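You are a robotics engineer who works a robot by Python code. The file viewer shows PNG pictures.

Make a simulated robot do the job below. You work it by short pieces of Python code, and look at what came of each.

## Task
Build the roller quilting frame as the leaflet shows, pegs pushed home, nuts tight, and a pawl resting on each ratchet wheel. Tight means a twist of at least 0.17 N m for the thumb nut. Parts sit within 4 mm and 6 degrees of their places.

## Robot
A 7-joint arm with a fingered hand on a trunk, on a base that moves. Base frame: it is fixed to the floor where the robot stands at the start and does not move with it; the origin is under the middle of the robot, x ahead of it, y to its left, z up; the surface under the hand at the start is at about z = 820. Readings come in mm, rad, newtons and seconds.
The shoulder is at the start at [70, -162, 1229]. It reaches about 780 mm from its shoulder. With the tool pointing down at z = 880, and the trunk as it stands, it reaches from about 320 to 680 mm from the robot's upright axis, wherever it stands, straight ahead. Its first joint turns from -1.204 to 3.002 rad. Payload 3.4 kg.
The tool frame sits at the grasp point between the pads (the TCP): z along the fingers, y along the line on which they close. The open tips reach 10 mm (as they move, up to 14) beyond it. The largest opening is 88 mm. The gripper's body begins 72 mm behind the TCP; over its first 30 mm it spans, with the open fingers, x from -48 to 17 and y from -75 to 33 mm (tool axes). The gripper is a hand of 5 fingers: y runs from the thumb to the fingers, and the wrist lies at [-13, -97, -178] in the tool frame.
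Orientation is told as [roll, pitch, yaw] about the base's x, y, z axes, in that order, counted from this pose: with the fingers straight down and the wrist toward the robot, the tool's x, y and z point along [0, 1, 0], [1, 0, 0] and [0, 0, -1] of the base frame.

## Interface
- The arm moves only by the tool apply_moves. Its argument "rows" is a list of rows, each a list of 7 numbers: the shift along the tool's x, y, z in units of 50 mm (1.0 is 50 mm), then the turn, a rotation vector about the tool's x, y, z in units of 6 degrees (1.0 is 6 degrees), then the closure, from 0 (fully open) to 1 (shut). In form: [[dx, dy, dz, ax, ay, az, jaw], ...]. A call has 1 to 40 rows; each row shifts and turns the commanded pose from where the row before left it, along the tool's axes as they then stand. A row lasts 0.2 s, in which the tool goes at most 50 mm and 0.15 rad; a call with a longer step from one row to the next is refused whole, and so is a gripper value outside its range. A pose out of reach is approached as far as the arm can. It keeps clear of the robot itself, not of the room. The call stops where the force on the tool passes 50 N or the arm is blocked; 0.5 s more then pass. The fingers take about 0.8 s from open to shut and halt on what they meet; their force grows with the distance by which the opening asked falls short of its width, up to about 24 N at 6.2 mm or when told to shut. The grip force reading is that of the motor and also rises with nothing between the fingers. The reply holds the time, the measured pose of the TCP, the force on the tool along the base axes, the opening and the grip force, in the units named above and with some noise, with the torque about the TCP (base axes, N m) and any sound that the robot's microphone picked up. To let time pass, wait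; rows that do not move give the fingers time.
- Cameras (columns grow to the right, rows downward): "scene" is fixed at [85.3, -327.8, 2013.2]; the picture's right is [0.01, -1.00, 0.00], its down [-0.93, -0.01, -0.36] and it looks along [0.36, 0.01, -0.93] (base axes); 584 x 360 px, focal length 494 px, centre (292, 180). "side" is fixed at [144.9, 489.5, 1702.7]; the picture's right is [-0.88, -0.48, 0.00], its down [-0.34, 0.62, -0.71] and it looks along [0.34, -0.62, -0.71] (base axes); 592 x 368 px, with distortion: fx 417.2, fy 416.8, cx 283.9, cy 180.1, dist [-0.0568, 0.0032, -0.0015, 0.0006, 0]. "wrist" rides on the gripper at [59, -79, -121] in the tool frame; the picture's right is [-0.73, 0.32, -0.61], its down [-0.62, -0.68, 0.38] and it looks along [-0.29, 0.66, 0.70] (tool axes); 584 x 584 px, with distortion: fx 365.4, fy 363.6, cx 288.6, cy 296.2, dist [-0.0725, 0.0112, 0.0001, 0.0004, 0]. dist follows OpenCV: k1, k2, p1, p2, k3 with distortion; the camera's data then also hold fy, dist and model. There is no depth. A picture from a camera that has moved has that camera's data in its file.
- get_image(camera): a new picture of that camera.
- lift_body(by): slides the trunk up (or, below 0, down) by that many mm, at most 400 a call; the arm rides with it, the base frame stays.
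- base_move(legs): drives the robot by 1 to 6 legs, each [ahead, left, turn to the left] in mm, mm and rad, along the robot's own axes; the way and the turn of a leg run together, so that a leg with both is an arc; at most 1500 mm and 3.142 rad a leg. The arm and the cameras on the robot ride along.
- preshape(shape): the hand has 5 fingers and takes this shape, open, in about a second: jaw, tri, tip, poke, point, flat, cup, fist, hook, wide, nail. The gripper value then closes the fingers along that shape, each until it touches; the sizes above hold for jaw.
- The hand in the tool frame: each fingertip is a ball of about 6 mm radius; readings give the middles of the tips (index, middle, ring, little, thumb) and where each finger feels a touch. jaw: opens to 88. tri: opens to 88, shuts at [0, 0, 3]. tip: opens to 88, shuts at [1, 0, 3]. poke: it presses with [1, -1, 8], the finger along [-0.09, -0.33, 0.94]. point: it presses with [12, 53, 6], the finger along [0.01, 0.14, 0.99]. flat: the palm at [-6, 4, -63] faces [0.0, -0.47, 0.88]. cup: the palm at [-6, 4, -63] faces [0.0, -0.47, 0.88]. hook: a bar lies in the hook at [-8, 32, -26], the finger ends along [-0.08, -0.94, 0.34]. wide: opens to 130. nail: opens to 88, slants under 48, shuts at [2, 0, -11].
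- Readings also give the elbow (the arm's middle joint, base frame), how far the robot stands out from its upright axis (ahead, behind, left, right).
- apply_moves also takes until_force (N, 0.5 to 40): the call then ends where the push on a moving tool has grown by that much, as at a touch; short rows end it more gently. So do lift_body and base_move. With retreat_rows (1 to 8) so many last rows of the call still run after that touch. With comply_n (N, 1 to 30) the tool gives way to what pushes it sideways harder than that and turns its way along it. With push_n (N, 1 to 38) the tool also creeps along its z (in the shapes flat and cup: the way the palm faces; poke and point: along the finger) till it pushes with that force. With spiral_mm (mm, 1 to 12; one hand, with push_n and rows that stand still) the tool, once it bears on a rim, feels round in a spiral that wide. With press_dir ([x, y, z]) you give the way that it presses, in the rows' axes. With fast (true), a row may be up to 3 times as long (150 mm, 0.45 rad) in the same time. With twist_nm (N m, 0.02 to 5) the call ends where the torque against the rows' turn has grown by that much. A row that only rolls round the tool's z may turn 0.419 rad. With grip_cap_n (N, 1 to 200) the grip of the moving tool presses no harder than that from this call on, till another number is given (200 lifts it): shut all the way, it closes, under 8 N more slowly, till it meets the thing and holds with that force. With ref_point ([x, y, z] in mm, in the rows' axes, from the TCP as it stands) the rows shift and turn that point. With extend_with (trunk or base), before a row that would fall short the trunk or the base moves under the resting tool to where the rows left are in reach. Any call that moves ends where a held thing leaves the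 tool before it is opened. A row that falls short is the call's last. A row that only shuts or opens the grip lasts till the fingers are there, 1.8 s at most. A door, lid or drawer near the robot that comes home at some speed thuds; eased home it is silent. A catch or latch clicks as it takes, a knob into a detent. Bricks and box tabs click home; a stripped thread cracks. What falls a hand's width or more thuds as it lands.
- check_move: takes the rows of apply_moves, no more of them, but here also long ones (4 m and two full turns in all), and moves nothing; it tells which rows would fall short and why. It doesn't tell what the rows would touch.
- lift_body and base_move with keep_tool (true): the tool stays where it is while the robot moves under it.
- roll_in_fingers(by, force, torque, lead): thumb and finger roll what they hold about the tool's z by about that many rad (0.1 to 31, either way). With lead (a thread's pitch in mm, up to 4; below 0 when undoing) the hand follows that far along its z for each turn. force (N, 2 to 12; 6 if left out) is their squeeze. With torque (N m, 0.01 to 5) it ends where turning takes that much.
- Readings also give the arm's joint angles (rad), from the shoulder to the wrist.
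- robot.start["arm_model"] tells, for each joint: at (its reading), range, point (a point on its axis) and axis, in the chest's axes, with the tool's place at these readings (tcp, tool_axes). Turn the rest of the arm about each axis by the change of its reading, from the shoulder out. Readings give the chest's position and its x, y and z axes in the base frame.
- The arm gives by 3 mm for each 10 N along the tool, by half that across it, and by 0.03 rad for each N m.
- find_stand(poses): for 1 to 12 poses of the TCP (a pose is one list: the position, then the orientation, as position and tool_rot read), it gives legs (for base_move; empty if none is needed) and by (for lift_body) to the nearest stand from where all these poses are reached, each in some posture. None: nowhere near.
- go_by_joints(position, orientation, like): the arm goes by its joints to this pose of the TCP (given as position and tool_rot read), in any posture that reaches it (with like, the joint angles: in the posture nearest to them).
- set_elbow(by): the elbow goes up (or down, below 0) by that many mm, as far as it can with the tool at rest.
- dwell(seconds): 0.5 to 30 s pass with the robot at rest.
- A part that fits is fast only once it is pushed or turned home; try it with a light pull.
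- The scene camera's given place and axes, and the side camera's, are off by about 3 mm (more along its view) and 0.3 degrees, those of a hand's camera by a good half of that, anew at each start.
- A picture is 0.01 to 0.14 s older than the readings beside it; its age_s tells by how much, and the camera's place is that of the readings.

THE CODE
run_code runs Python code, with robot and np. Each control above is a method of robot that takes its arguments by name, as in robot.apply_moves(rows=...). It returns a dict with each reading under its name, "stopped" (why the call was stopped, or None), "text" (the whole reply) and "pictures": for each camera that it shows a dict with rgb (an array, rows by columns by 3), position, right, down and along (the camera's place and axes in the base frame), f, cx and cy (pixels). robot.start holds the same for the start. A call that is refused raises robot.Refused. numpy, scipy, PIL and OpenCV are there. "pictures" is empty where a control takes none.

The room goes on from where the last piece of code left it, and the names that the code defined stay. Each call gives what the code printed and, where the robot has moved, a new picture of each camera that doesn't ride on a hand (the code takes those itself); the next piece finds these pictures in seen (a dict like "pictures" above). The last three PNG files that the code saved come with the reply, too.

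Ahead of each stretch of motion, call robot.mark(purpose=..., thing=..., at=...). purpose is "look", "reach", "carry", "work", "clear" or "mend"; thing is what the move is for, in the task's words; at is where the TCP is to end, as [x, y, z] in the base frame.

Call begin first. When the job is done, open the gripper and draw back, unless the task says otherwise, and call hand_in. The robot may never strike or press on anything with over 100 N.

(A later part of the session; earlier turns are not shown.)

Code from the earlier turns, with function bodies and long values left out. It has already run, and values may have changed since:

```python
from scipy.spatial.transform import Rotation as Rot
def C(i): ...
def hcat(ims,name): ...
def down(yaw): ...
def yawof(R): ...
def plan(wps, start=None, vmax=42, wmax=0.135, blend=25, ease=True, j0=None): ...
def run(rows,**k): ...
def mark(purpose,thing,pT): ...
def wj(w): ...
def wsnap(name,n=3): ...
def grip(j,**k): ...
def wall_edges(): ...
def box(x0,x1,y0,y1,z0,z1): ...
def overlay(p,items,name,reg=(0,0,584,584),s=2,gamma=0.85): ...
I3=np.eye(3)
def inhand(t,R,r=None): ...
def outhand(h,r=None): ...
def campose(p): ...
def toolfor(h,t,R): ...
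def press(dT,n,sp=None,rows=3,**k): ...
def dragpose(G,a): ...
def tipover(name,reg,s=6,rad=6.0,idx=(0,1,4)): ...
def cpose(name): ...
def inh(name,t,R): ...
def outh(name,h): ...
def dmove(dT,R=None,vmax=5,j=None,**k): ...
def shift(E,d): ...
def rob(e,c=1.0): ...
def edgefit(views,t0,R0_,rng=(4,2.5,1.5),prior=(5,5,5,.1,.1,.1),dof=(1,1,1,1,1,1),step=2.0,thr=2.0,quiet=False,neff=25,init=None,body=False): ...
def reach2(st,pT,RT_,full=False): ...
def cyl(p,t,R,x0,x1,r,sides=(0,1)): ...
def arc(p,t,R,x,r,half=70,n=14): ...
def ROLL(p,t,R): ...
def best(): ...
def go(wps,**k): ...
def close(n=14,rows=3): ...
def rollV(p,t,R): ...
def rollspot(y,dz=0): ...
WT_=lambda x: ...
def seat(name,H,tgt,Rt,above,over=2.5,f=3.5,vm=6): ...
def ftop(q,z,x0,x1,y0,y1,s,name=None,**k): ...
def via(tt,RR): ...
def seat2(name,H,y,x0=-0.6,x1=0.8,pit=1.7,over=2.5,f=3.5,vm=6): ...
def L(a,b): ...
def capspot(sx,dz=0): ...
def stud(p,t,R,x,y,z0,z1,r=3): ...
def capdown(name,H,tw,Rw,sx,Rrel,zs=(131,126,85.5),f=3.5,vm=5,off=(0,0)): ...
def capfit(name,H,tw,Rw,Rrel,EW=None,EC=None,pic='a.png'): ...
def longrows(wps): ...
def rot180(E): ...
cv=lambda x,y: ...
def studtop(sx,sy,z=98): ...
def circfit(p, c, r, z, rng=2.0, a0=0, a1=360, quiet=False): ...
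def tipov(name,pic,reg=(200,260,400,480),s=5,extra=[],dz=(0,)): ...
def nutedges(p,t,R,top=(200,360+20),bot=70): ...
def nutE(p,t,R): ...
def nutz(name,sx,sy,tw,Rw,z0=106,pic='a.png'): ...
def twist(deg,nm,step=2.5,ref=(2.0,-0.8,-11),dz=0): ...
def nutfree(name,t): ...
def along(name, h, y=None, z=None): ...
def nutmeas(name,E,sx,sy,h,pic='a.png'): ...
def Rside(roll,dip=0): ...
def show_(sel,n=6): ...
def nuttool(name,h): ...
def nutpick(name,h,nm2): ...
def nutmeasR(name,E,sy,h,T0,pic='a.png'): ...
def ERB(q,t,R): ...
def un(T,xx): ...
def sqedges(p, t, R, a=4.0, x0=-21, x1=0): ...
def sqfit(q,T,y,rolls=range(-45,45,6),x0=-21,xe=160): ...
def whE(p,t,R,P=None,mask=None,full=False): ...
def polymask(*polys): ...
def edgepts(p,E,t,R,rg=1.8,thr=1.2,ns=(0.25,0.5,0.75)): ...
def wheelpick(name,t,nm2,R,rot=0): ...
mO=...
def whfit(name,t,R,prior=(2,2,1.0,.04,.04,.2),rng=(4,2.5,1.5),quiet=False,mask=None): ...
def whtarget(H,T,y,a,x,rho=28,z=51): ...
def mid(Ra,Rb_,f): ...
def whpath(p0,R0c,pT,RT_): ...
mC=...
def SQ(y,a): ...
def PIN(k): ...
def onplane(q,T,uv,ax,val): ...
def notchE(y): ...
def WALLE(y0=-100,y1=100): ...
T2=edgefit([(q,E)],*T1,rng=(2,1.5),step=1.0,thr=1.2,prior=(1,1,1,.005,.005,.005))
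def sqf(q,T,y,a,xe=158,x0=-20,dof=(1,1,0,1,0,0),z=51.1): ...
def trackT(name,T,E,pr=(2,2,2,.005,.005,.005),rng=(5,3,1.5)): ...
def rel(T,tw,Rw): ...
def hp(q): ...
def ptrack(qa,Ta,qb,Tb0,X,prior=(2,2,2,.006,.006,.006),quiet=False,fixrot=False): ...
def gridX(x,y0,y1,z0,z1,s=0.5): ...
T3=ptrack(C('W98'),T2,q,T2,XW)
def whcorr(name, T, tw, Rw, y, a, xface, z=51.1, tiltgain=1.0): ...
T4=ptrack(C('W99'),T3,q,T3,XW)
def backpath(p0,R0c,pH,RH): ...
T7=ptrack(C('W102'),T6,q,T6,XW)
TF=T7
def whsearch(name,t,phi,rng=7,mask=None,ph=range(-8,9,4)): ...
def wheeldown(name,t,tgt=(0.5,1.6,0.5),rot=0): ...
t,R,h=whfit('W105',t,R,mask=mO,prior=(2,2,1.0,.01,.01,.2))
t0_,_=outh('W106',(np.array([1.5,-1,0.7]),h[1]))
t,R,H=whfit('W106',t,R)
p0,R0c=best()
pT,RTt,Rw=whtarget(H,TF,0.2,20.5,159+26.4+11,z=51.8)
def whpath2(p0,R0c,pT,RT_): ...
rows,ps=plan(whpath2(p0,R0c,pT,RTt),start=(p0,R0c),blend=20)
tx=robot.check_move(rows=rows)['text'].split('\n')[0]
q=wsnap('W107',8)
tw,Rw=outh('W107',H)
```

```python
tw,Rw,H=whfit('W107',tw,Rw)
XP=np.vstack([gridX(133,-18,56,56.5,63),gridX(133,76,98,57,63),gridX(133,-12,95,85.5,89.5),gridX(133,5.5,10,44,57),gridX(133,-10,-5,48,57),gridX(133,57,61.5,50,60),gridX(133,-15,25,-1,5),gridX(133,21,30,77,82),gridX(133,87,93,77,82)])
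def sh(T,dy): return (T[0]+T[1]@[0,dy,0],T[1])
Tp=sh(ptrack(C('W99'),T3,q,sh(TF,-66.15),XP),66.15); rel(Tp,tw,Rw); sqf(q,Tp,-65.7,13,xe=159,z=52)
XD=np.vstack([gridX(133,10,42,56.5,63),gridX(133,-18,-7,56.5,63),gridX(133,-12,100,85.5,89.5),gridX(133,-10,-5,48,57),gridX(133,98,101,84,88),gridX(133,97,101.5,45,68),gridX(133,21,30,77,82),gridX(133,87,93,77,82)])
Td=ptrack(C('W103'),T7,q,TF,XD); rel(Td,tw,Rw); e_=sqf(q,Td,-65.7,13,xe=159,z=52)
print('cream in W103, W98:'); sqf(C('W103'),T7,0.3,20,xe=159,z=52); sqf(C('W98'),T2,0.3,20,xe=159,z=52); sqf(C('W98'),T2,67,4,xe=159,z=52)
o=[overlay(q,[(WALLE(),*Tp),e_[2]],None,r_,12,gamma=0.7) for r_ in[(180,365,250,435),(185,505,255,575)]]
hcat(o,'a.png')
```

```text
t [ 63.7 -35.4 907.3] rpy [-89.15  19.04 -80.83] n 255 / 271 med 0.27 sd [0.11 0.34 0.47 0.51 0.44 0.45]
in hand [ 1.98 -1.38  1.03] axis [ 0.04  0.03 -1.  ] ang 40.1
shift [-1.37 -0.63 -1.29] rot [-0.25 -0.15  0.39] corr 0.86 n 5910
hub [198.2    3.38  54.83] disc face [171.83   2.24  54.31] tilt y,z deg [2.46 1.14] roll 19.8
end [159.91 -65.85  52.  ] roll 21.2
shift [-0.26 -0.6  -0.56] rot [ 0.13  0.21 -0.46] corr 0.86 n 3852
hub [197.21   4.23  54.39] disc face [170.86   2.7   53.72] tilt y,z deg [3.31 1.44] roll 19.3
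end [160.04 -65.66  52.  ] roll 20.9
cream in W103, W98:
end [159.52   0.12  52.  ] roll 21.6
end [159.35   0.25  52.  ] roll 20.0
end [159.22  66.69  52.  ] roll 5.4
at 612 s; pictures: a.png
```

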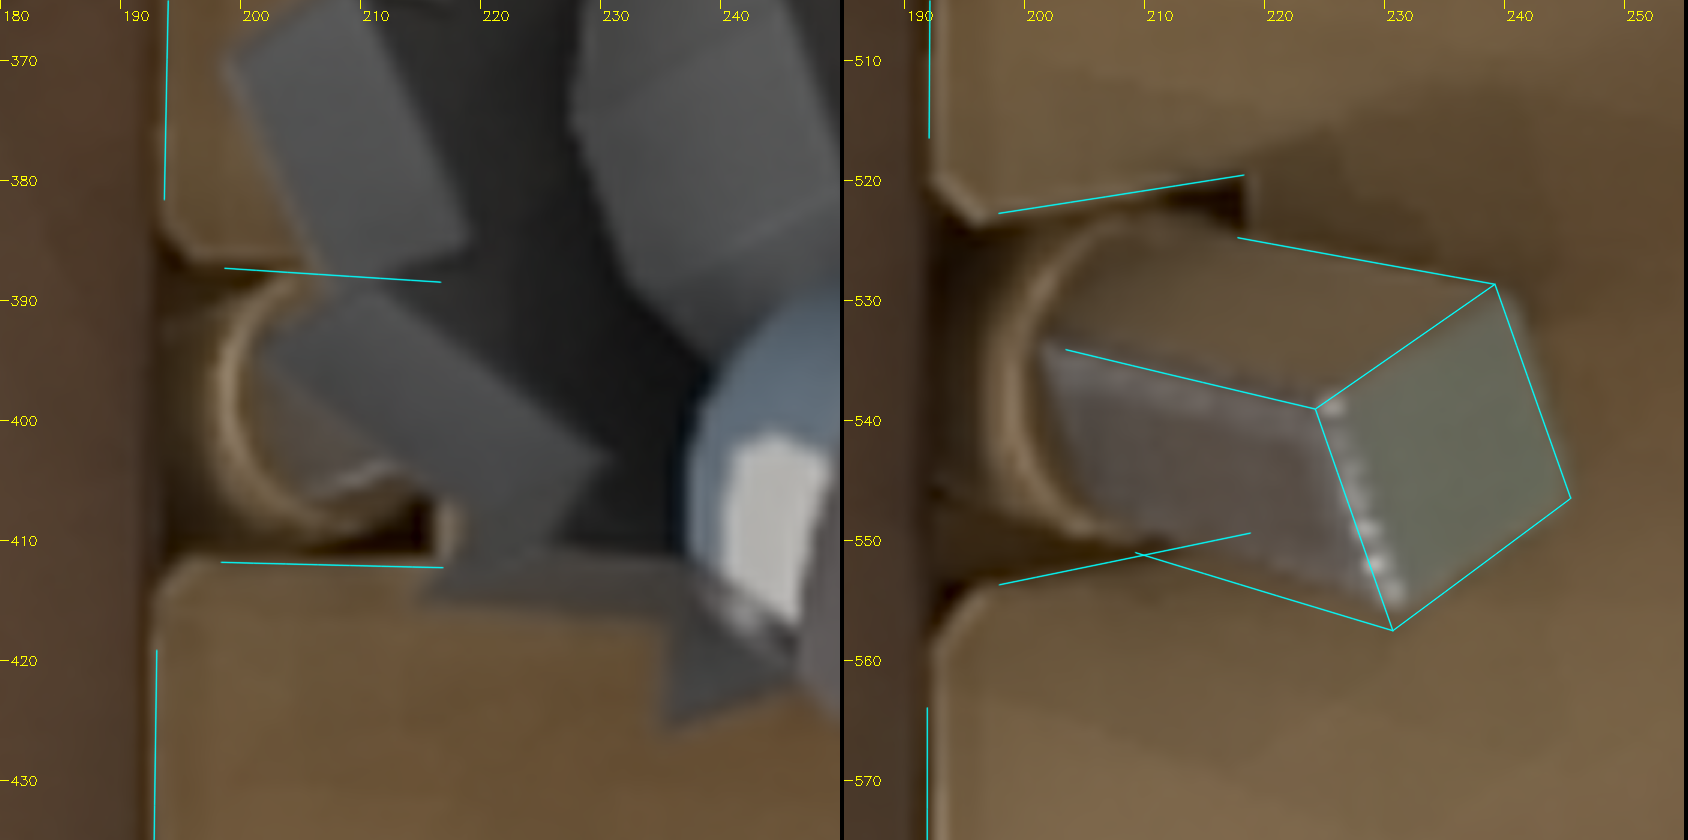

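```python
pr=(2,2,2,.002,.002,.002)
Tp=sh(ptrack(C('W99'),T3,q,sh(TF,-66.15),XP,prior=pr),66.15); rel(Tp,tw,Rw)
Td=ptrack(C('W103'),T7,q,TF,XD,prior=pr); rel(Td,tw,Rw)
def avgT(*Ts): return np.mean([T[0] for T in Ts],0),Rot.from_matrix(np.array([T[1] for T in Ts])).mean().as_matrix()
T8=avgT(Tp,Td)
st,p1,R1=whcorr('W107',T8,tw,Rw,0.2,20.3,161.8,z=51.9)
rows,_=plan([(p1,R1,None)],start=st,vmax=3.5,wmax=0.02)
r=run(rows,until_force=2.5)
q=wsnap('W108',8)
tw,Rw,H=whfit('W108',*outh('W108',H))
Tp=sh(ptrack(C('W100'),T4,q,sh(T8,-66.15),XP,prior=pr),66.15); rel(Tp,tw,Rw)
Td=ptrack(C('W103'),T7,q,T8,XD,prior=pr); rel(Td,tw,Rw)
o=[overlay(q,[(WALLE(),*Tp),(WALLE(),*Td,(255,0,255))],None,r_,12,gamma=0.7) for r_ in[(180,355,250,435),(185,505,255,585)]]
hcat(o,'a.png')
```

```text
shift [-1.23 -0.68 -1.24] rot [-0.12 -0.09  0.05] corr 0.86 n 5910
hub [197.85   3.8   54.74] disc face [171.48   2.51  54.2 ] tilt y,z deg [2.8  1.18] roll 19.6
shift [-0.24 -0.5  -0.56] rot [ 0.03  0.07 -0.13] corr 0.86 n 3852
hub [196.93   3.8   54.16] disc face [170.58   2.42  53.55] tilt y,z deg [2.98 1.32] roll 19.5
t 613.7 stop None | T [ 56.12 -39.21 903.8 ] yaw 4.45 z [-1.   -0.06  0.03] | F [ 0.41  0.04 -0.4 ] M [-0.05 -0.02 -0.02] w 11.7 g 12.1 q [ 2.3   2.38 -2.38  1.47  2.47 -1.03  0.3 ]
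    touch: [[7.3, 9.5, 3.4], [-6.0, 5.7, 3.5], -, -, [1.1, -13.1, 3.0]]
    joints allow a turn about the tool's z of: [1.222, -0.873]
t [ 54.24 -39.4  905.22] rpy [-91.96  18.86 -84.44] n 254 / 271 med 0.24 sd [0.12 0.34 0.45 0.5  0.45 0.46]
in hand [ 1.82 -0.72  1.03] axis [ 0.02  0.04 -1.  ] ang 41.1
shift [-0.79 -0.06 -0.26] rot [-0.04 -0.05  0.04] corr 0.88 n 5843
hub [188.38   0.85  52.52] disc face [161.99   0.77  53.2 ] tilt y,z deg [ 0.17 -1.47] roll 19.4
shift [ 0.19 -0.02  0.57] rot [ 0.19  0.04 -0.12] corr 0.88 n 3852
hub [187.48   0.89  51.85] disc face [161.09   0.74  52.5 ] tilt y,z deg [ 0.33 -1.41] roll 19.2
at 614 s; pictures: scene, side, a.png
```

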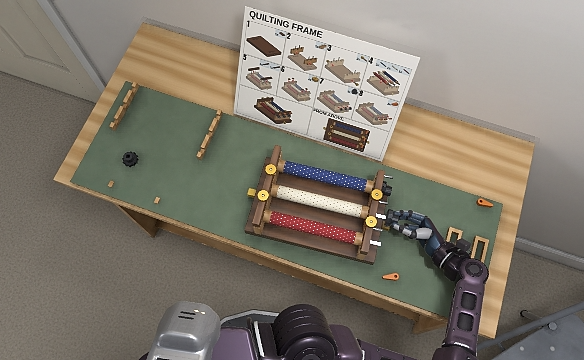

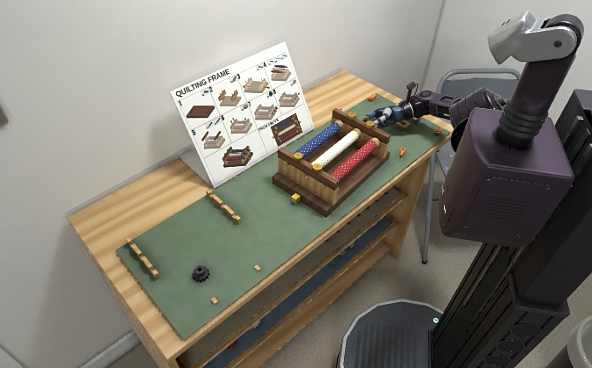

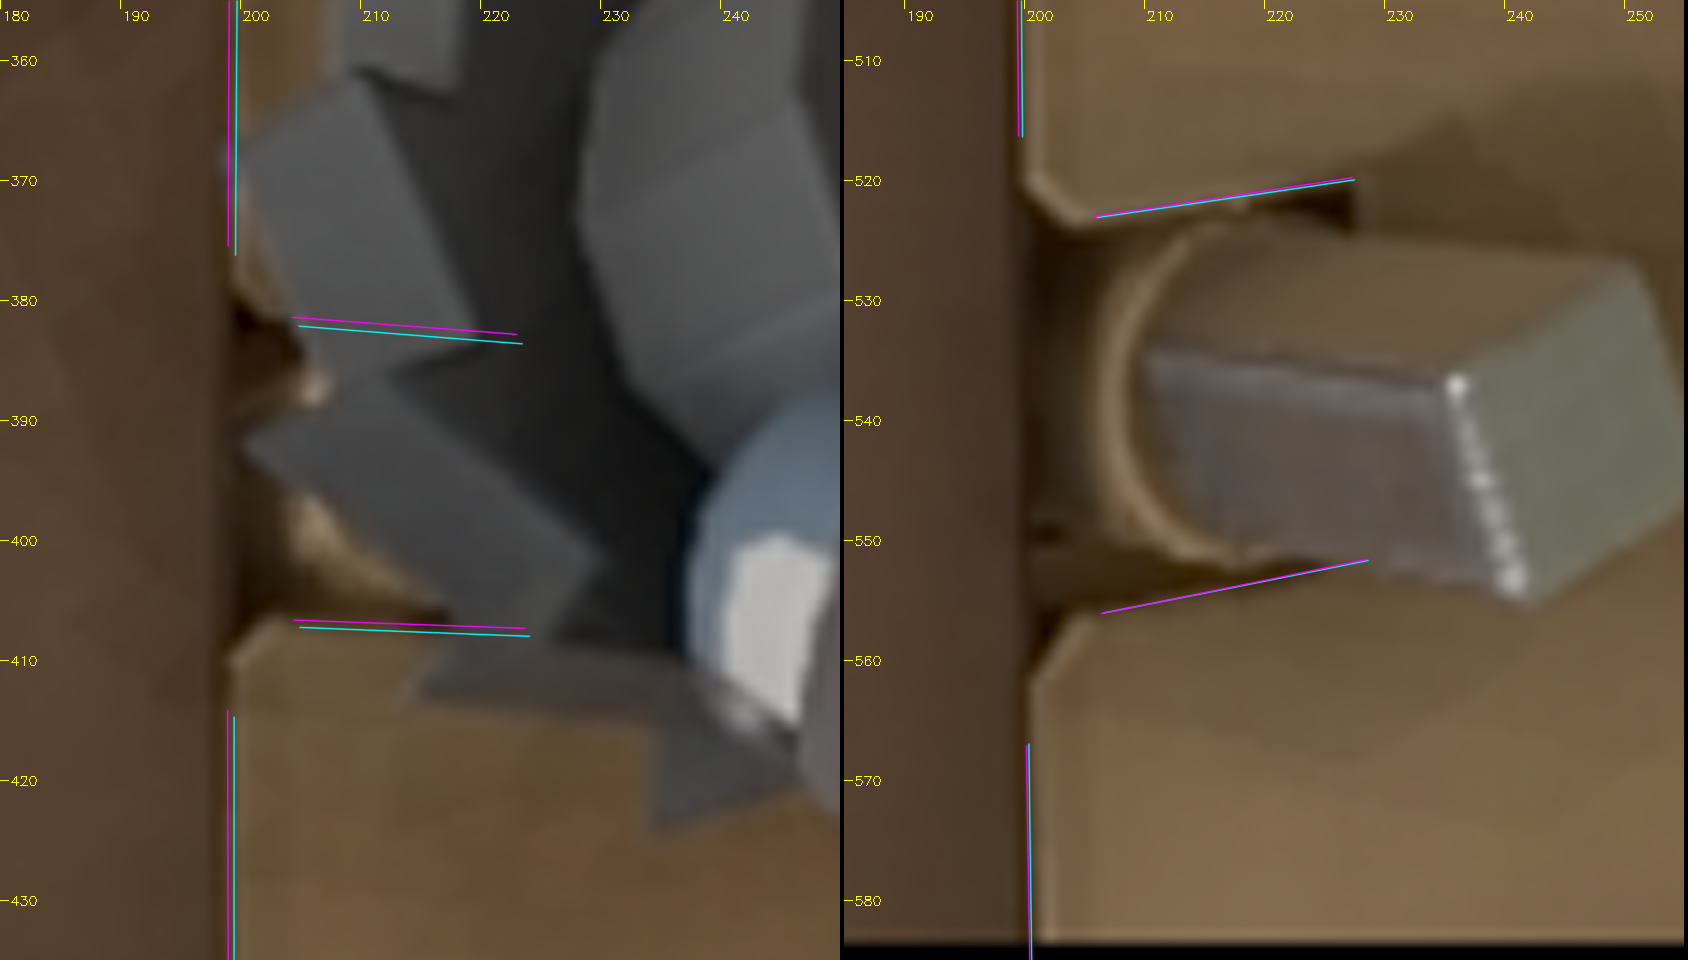

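```python
T9=avgT(Tp,Td)
def whslide(name,T,tw,Rw,y,a,z=51.9,x1=160.4):
    st,p1,R1=whcorr(name,T,tw,Rw,y,a,x1,z=z); Rf=T[1]
    rows,_=plan([(p1,R1,None)],start=st,vmax=1.0,wmax=0.012,ease=False)
    rows+=plan([(p1+Rf@[-5,0,0],None,None)],start=(p1,R1),vmax=1.5,ease=False)[0]
    rows+=plan([(p1+Rf@[-24,0,0],None,None)],start=(p1+Rf@[-5,0,0],R1),vmax=3.5,ease=False)[0]
    rows+=plan([(p1+Rf@[-29.5,0,0],None,None)],start=(p1+Rf@[-24,0,0],R1),vmax=1.2,ease=False)[0]
    return run(rows,until_force=3)
r=whslide('W108',T9,tw,Rw,0.25,20)
q=wsnap('W109',8)
tw,Rw,H=whfit('W109',*outh('W109',H))
T10=ptrack(C('W108'),T9,q,T9,sh((XP,I3),-66.15)[0],prior=pr); rel(T10,tw,Rw)
overlay(q,[(WALLE(),*T10),(whE(q,tw,Rw,mask=mC),tw,Rw,(255,0,255))],'a.png',(100,270,380,584),4,gamma=0.7);
```

```text
t 617.7 stop None | T [ 26.69 -43.45 902.8 ] yaw 3.13 z [-1.   -0.05  0.  ] | F [2.33 0.59 0.5 ] M [0.02 0.02 0.  ] w 11.7 g 12.0 q [ 2.28  2.4  -2.4   1.6   2.42 -0.91  0.34]
    touch: [[7.9, 9.4, 4.1], [-6.0, 6.4, 3.1], -, -, [2.9, -13.7, 2.4]]
    joints allow a turn about the tool's z of: [1.396, -1.047]
t [ 25.75 -44.07 904.89] rpy [-90.42  18.87 -84.93] n 244 / 271 med 0.29 sd [0.14 0.36 0.47 0.47 0.53 0.51]
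in hand [ 2.34 -1.    0.63] axis [ 0.02  0.03 -1.  ] ang 41.6
shift [ 0.32 -0.75  0.58] rot [-0.1  -0.32 -0.1 ] corr 0.83 n 5750
hub [158.7   -0.01  51.  ] disc face [132.31   0.29  51.14] tilt y,z deg [-0.64 -0.3 ] roll 19.4
at 618 s; pictures: scene, side, a.png
```

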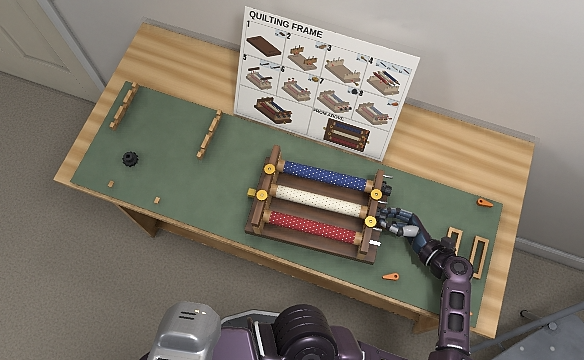

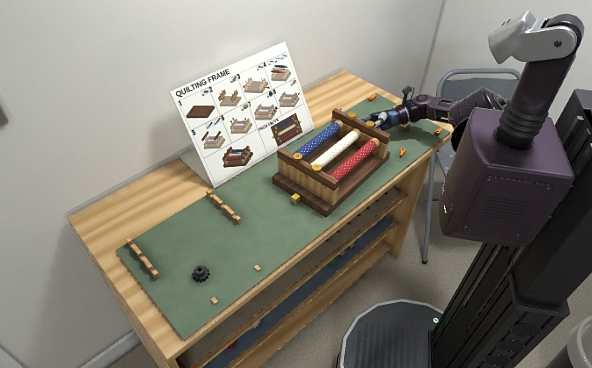

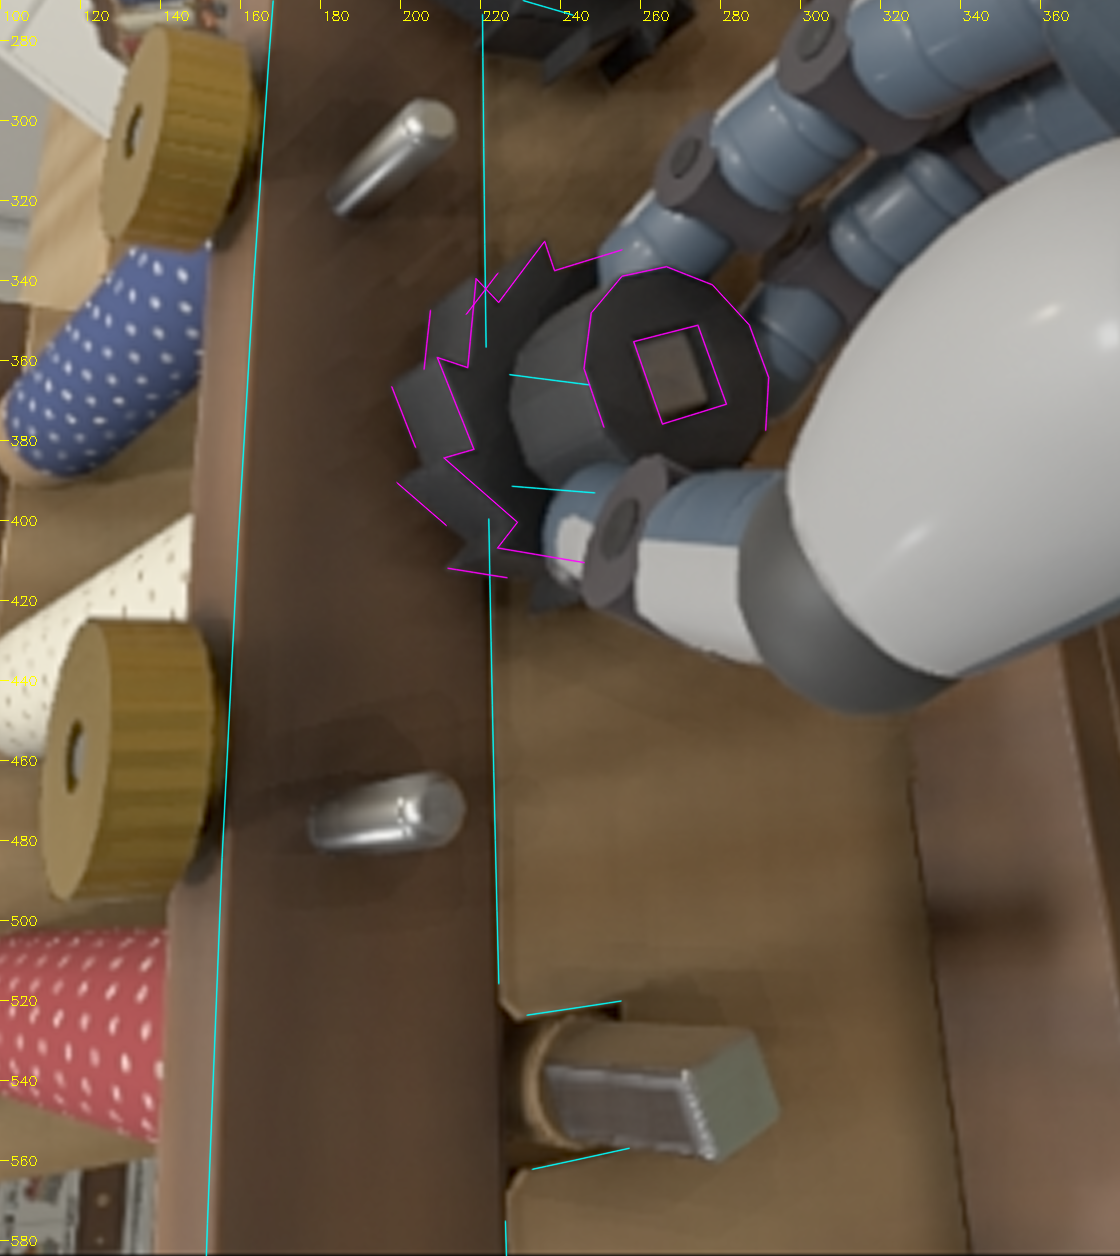

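```python
p0,R0c=best(); Rf=T10[1]
mark('clear','ratchet wheel',p0+Rf@[32,0,0])
grip(wj(38))
r=go([(p0+Rf@[32,0,2],R0c,None)],vmax=16,until_force=4)
q=wsnap('W110',8)
XP2=XP+[0,-66.15,0]
T11=ptrack(C('W108'),T9,q,T10,XP2[XP2[:,1]<8],prior=pr)
t_,R_,_=whfit('W110',tw+T11[0]-T10[0],Rw,prior=(2,2,2,.05,.05,.2),mask=lambda u,v:u>232 and v>395); rel(T11,t_,R_); er=sqf(q,T11,-65.7,20,xe=159.5,z=52)
overlay(q,[(WALLE(),*T11),er[2],(whE(q,t_,R_),t_,R_,(255,0,255))],'a.png',(100,200,380,584),3.4,gamma=0.7);
p0,R0c=best()
for yw in (60,64,70):
    RH=down(yw); pH=np.array([-632.5,-89,888.])-RH@[0,1.5,0]
    rows,ps=plan(backpath(p0,R0c,pH,RH)[1:]+[(pH-[0,0,37],None,None)],start=(p0,R0c))
    print(yw,len(rows),robot.check_move(rows=rows[:40])['text'].split('\n')[0])
```

```text
t 619.2 stop None | T [ 25.52 -43.12 902.2 ] yaw 3.13 z [-1.   -0.05  0.  ] | F [-0.35 -0.23  0.  ] M [-0.01  0.04  0.01] w 38.5 g 0.0 q [ 2.28  2.4  -2.4   1.61  2.42 -0.9   0.34]
    mean force: [-0.16, -0.86, 0.13]
    joints allow a turn about the tool's z of: [1.396, -1.047]
t 620.9 stop None | T [ 59.17 -40.06 906.2 ] yaw 3.13 z [-1.   -0.05  0.  ] | F [ 0.32 -0.31 -0.1 ] M [ 0.01 -0.02  0.  ] w 38.4 g 0.0 q [ 2.28  2.38 -2.35  1.49  2.45 -1.02  0.3 ]
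    joints allow a turn about the tool's z of: [1.222, -0.873]
shift [-1.03  1.05 -0.58] rot [ 0.08 -0.02  0.03] corr 0.89 n 4862
t [ 26.01 -43.34 904.86] rpy [-90.37  18.44 -85.19] n 279 / 298 med 0.27 sd [0.15 0.42 0.66 0.51 0.54 0.54]
in hand [-1.06 -1.08 31.03] axis [ 0.01  0.03 -1.  ] ang 42.1
hub [160.08  -0.38  51.49] disc face [133.69   0.06  51.62] tilt y,z deg [-0.95 -0.28] roll 18.9
end [159.63 -65.71  52.  ] roll 21.9
60 25 every row is in reach
64 25 every row is in reach
70 25 every row is in reach
at 621 s; pictures: scene, side, a.png
```

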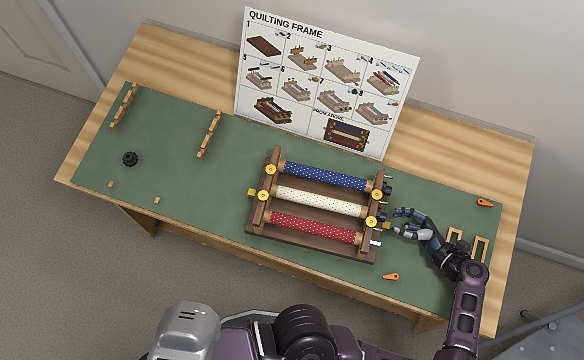

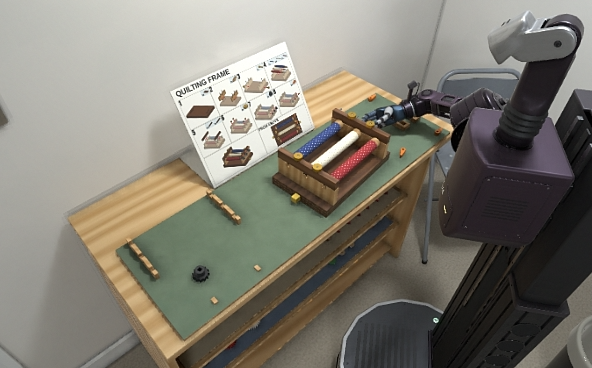

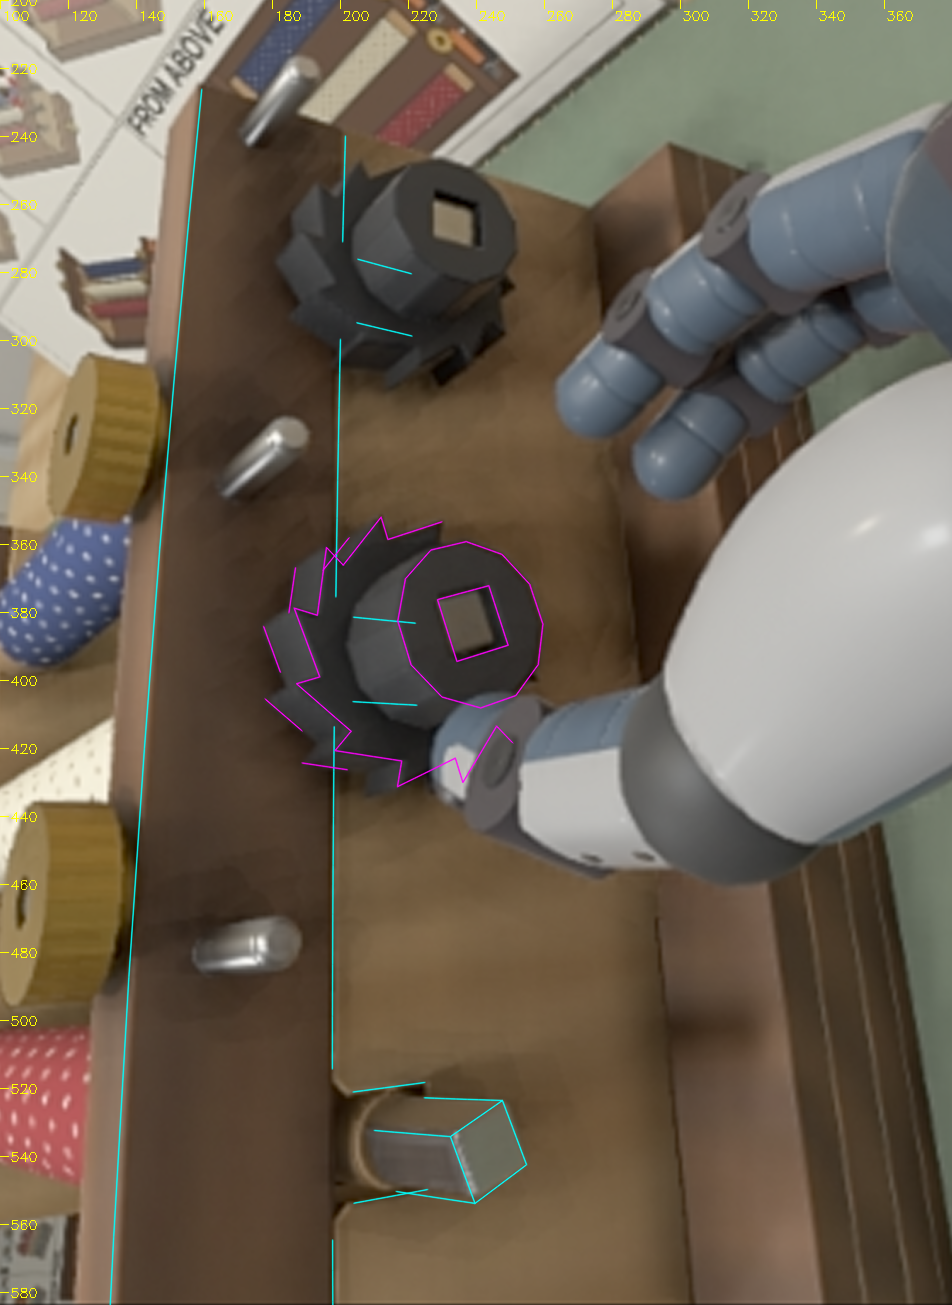

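```python
TF=T11; Rf=TF[1]
RH=down(62); pH=np.array([-632.5,-89,888.])-RH@[0,1.0,0]
mark('reach','ratchet wheel',[pH[0],pH[1],851])
r=go(backpath(p0,R0c,pH,RH)[1:])
q=wsnap('W111',5)
t,R=whsearch('W111',np.array([-632.5,-89,851.8]),18.6,mask=mO)
t,R,h=whfit('W111',t,R,mask=mO,prior=(2,2,1.0,.01,.01,.2))
overlay(q,[(whE(q,t,R,mask=mO),t,R)],'a.png',(150,270,370,490),4.5,gamma=0.6);
```

```text
t 626.8 stop None | T [-631.56  -87.95  889.4 ] yaw 61.80 z [-0.  0. -1.] | F [0.22 0.29 0.2 ] M [-0.03 -0.02  0.02] w 38.2 g 0.1 q [ 1.42 -0.13 -1.75  0.71  1.25 -0.77  0.56]
    joints allow a turn about the tool's z of: [0.698, -0.349]
t [-631.95  -91.18  851.35] rpy [-0.43  0.2  18.92] n 317 / 327 med 0.24 sd [0.11 0.34 0.59 0.39 0.38 0.49]
in hand [ 3.15 -1.52 37.86] axis [-0.01  0.01 -1.  ] ang 42.9
at 627 s; pictures: scene, side, a.png
```

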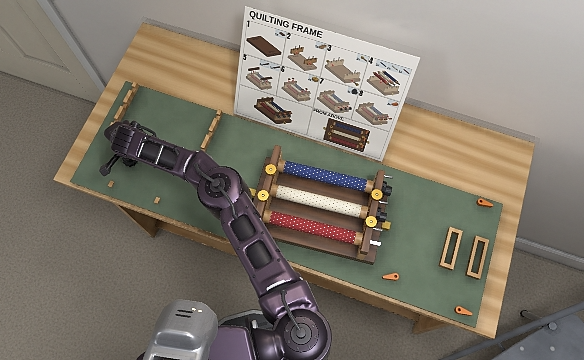

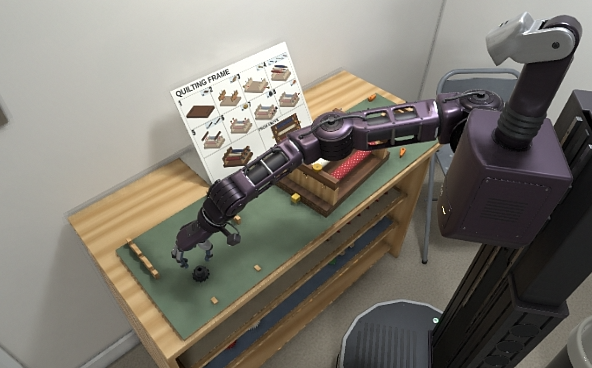

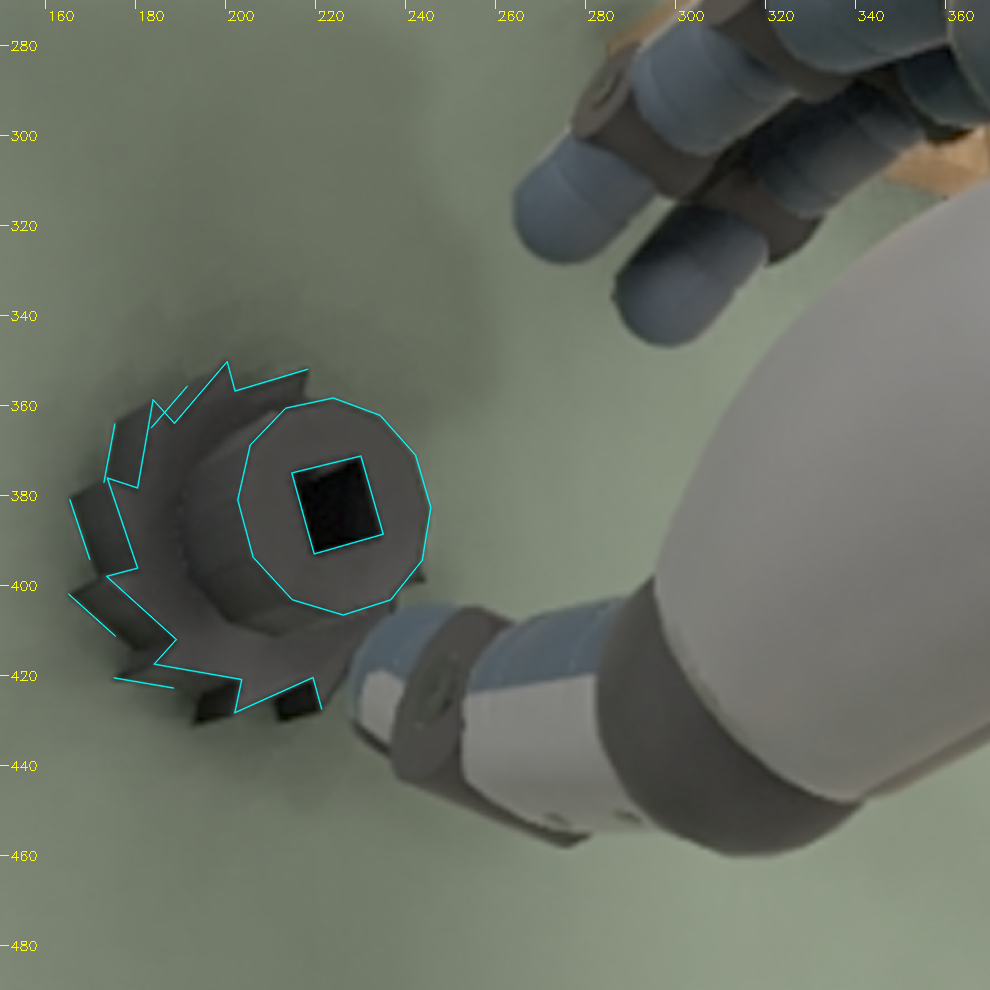

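```python
r=wheeldown('W111',t,tgt=(0.7,0.8,0.6))
q=wsnap('W112',5)
t,R=whsearch('W112',t,18.9,rng=3,mask=mO,ph=[0])
t,R,h=whfit('W112',t,R,mask=mO,prior=(2,2,1.0,.01,.01,.2))
if np.abs(h[0]-[0.7,1.0,0.5]).max()<2.0 and -0.8<h[0][2]<2.0:
    r=close(12)
    q=wsnap('W113',5)
    t,R=whsearch('W113',t,20,rng=5,mask=mC,ph=[-6,-3,0,3,6])
    t,R,H=whfit('W113',t,R)
overlay(q,[(whE(q,t,R,mask=mC),t,R)],'a.png',(150,270,370,490),4.5,gamma=0.6);
```

```text
every row is in reach
t 628.7 stop None | T [-630.65  -90.91  851.3 ] yaw 61.80 z [-0.  0. -1.] | F [0.66 0.54 0.5 ] M [-0.04 -0.03 -0.02] w 38.2 g 0.1 q [ 1.32 -0.17 -1.69  0.62  1.17 -0.73  0.52]
    joints allow a turn about the tool's z of: [0.524, -0.175]
t [-633.24  -90.23  850.21] rpy [-0.03  0.21 19.46] n 265 / 273 med 0.29 sd [0.1  0.36 0.49 0.39 0.34 0.57]
in hand [ 1.03  1.72 -0.21] axis [-0.  0. -1.] ang 42.3
t 630.5 stop None | T [-630.9   -90.79  851.3 ] yaw 61.80 z [-0.  0. -1.] | F [-0.44  0.06 -0.6 ] M [0.02 0.03 0.  ] w 14.9 g 9.7 q [ 1.32 -0.17 -1.69  0.62  1.17 -0.73  0.52]
    mean force: [0.09, 0.04, 0.26]
    touch: [[6.5, 9.2, 3.9], [-4.4, 8.5, 2.8], -, -, [0.7, -13.4, 2.3]]
    joints allow a turn about the tool's z of: [0.524, -0.175]
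[[8.1, 13.7, 3.7], [-6.9, 11.1, 2.8], [-21.8, -6.3, -49.4], [-29.1, -7.5, -54.4], [-0.1, -16.8, 1.5]]
t [-632.3   -90.54  849.68] rpy [-0.75 -0.79 21.24] n 236 / 257 med 0.33 sd [0.14 0.38 0.48 0.51 0.49 0.59]
in hand [0.9  0.47 0.26] axis [ 0.    0.02 -1.  ] ang 40.5
at 630 s; pictures: scene, side, a.png
```

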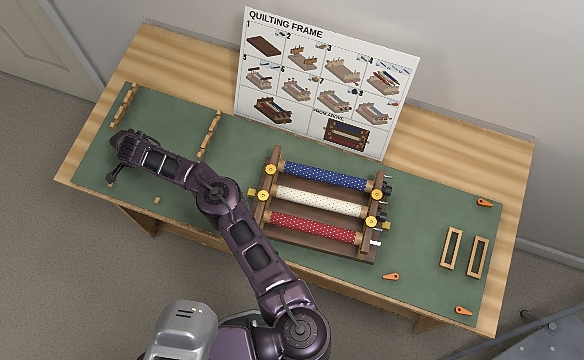

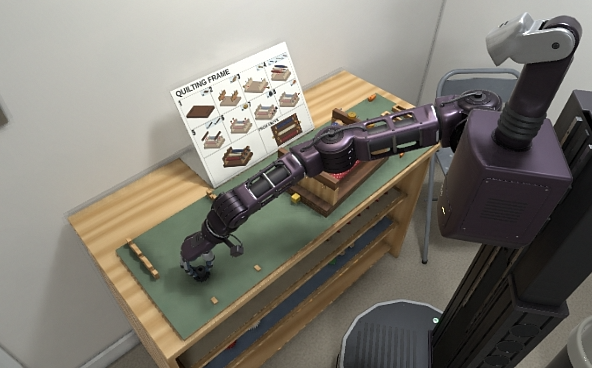

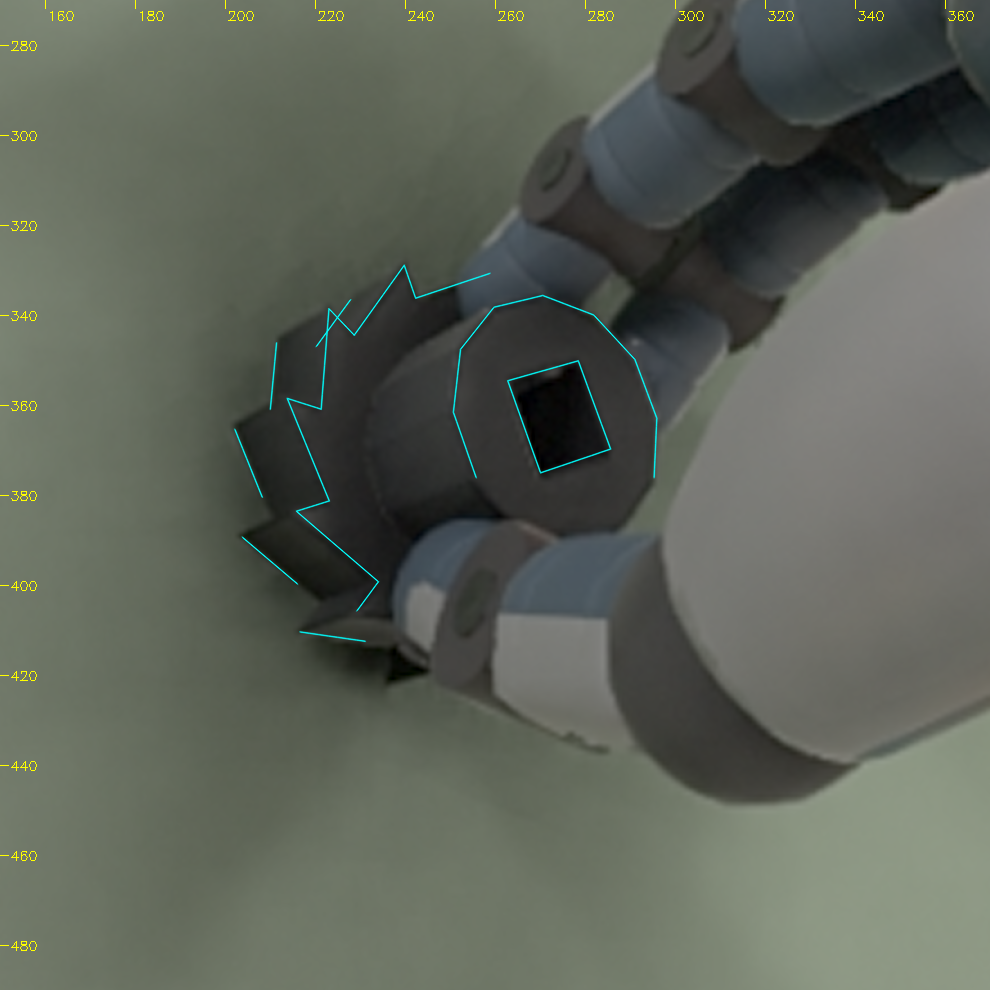

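```python
pT,RTt,Rw=whtarget(H,TF,-66.7,21,159.5+26.4+11,z=51.0); print(pT,Rot.from_matrix(Rside(0).T@RTt).as_rotvec(degrees=True))
p0,R0c=best()
rows,ps=plan(whpath2(p0,R0c,pT,RTt),start=(p0,R0c),blend=20)
rows[0:1]=[[a*0.35 for a in rows[0][:6]]+[1.0],[a*0.65 for a in rows[0][:6]]+[1.0]]
tx=robot.check_move(rows=rows+[[0,0,0.74,0,0,0,1]])['text'].split('\n')[0]; print(len(rows),tx); assert 'every row' in tx
mark('carry','ratchet wheel',pT+TF[1]@[-37,0,0])
r=run(rows)
q=wsnap('W114',8)
tw,Rw=outh('W114',H)
overlay(q,[(WALLE(),*TF),(PIN(0),*TF),(PIN(-1),*TF),(whE(q,tw,Rw,mask=mC),tw,Rw,(255,0,255))],'a.png',(80,150,380,534),3.5,gamma=0.7);
```

```text
[  69.75 -106.37  904.32] [-0.99 -0.1  28.94]
26 every row is in reach
t 636.8 stop None | T [  71.53 -107.1   905.5 ] yaw 4.62 z [-1.   -0.08 -0.  ] | F [-0.29  0.22 -1.1 ] M [ 0.02  0.01 -0.03] w 14.9 g 12.4 q [ 2.01  2.44 -2.34  1.61  2.66 -1.    0.09]
    touch: [[6.3, 9.8, 3.9], [-5.1, 8.0, 2.6], -, -, [1.4, -12.8, 2.0]]
    joints allow a turn about the tool's z of: [1.571, -0.873]
at 637 s; pictures: scene, side, a.png
```

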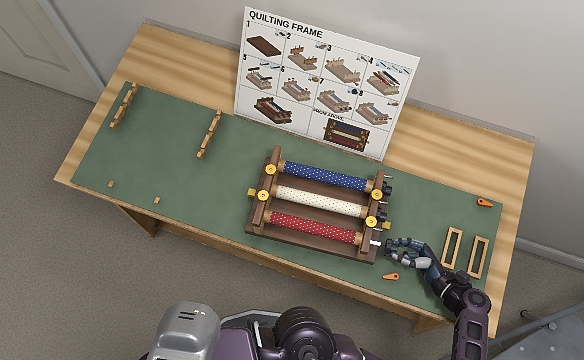

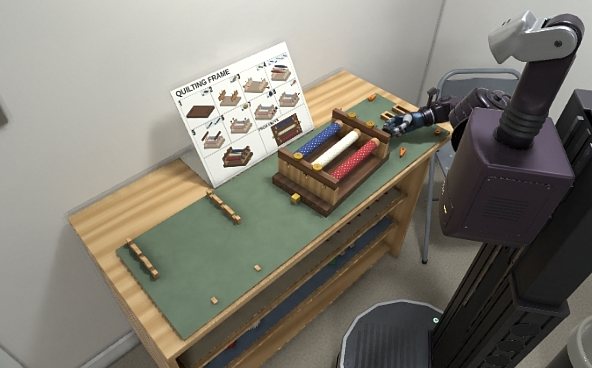

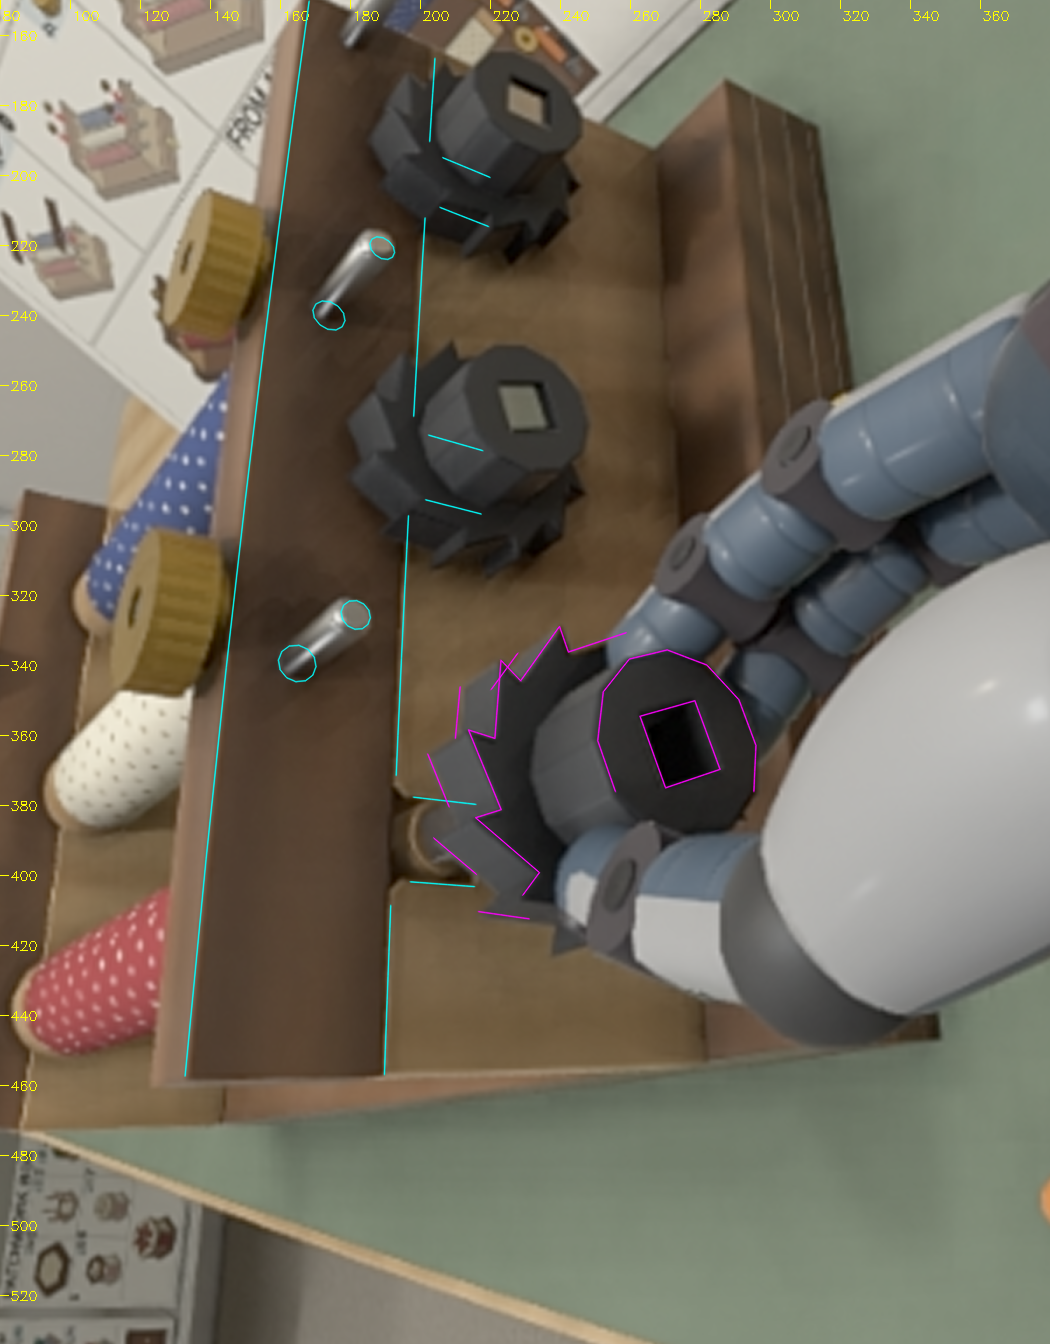

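```python
tw,Rw,H=whfit('W114',tw,Rw)
XQ=np.vstack([gridX(133,-30,-5,56.5,63),gridX(133,6,40,57,63),gridX(133,-30,95,85.5,89.5),gridX(133,-10,-5,50,57),gridX(133,21,30,74,82),gridX(133,87,93,74,82),gridX(133,45,90,-1,5)])
Tp=sh(ptrack(C('W107'),T8,q,sh(TF,-66.15),XQ,prior=pr),66.15); rel(Tp,tw,Rw)
XD2=np.vstack([gridX(133,-58,-28,56.5,63),gridX(133,-80,-71,56.5,63),gridX(133,-80,95,85.5,89.5),gridX(133,-76,-71,50,57),gridX(133,21,30,74,82),gridX(133,-45,-36,74,82),gridX(133,98,101,84,88)])
Td=ptrack(C('W110'),T11,q,TF,XD2,prior=pr); rel(Td,tw,Rw)
o=[overlay(q,[(WALLE(),*Tp),(PIN(-1),*Tp),(WALLE(),*Td,(255,0,255))],None,r_,12,gamma=0.7) for r_ in[(175,350,245,420),(145,300,215,370)]]
hcat(o,'a.png')
```

```text
t [  71.02 -106.35  906.94] rpy [-88.26  19.23 -81.85] n 242 / 257 med 0.24 sd [0.12 0.35 0.48 0.49 0.42 0.44]
in hand [ 1.56 -0.25 -0.93] axis [ 0.04  0.03 -1.  ] ang 41.8
shift [0.42 0.01 0.21] rot [-0.26 -0.24 -0.07] corr 0.82 n 5166
hub [198.   -67.57  52.44] disc face [171.62 -68.38  51.74] tilt y,z deg [1.75 1.53] roll 20.0
shift [0.16 0.22 0.54] rot [-0.04  0.03 -0.  ] corr 0.73 n 4524
hub [198.26 -67.88  52.53] disc face [171.88 -68.65  51.72] tilt y,z deg [1.69 1.77] roll 19.7
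at 637 s; pictures: a.png
```

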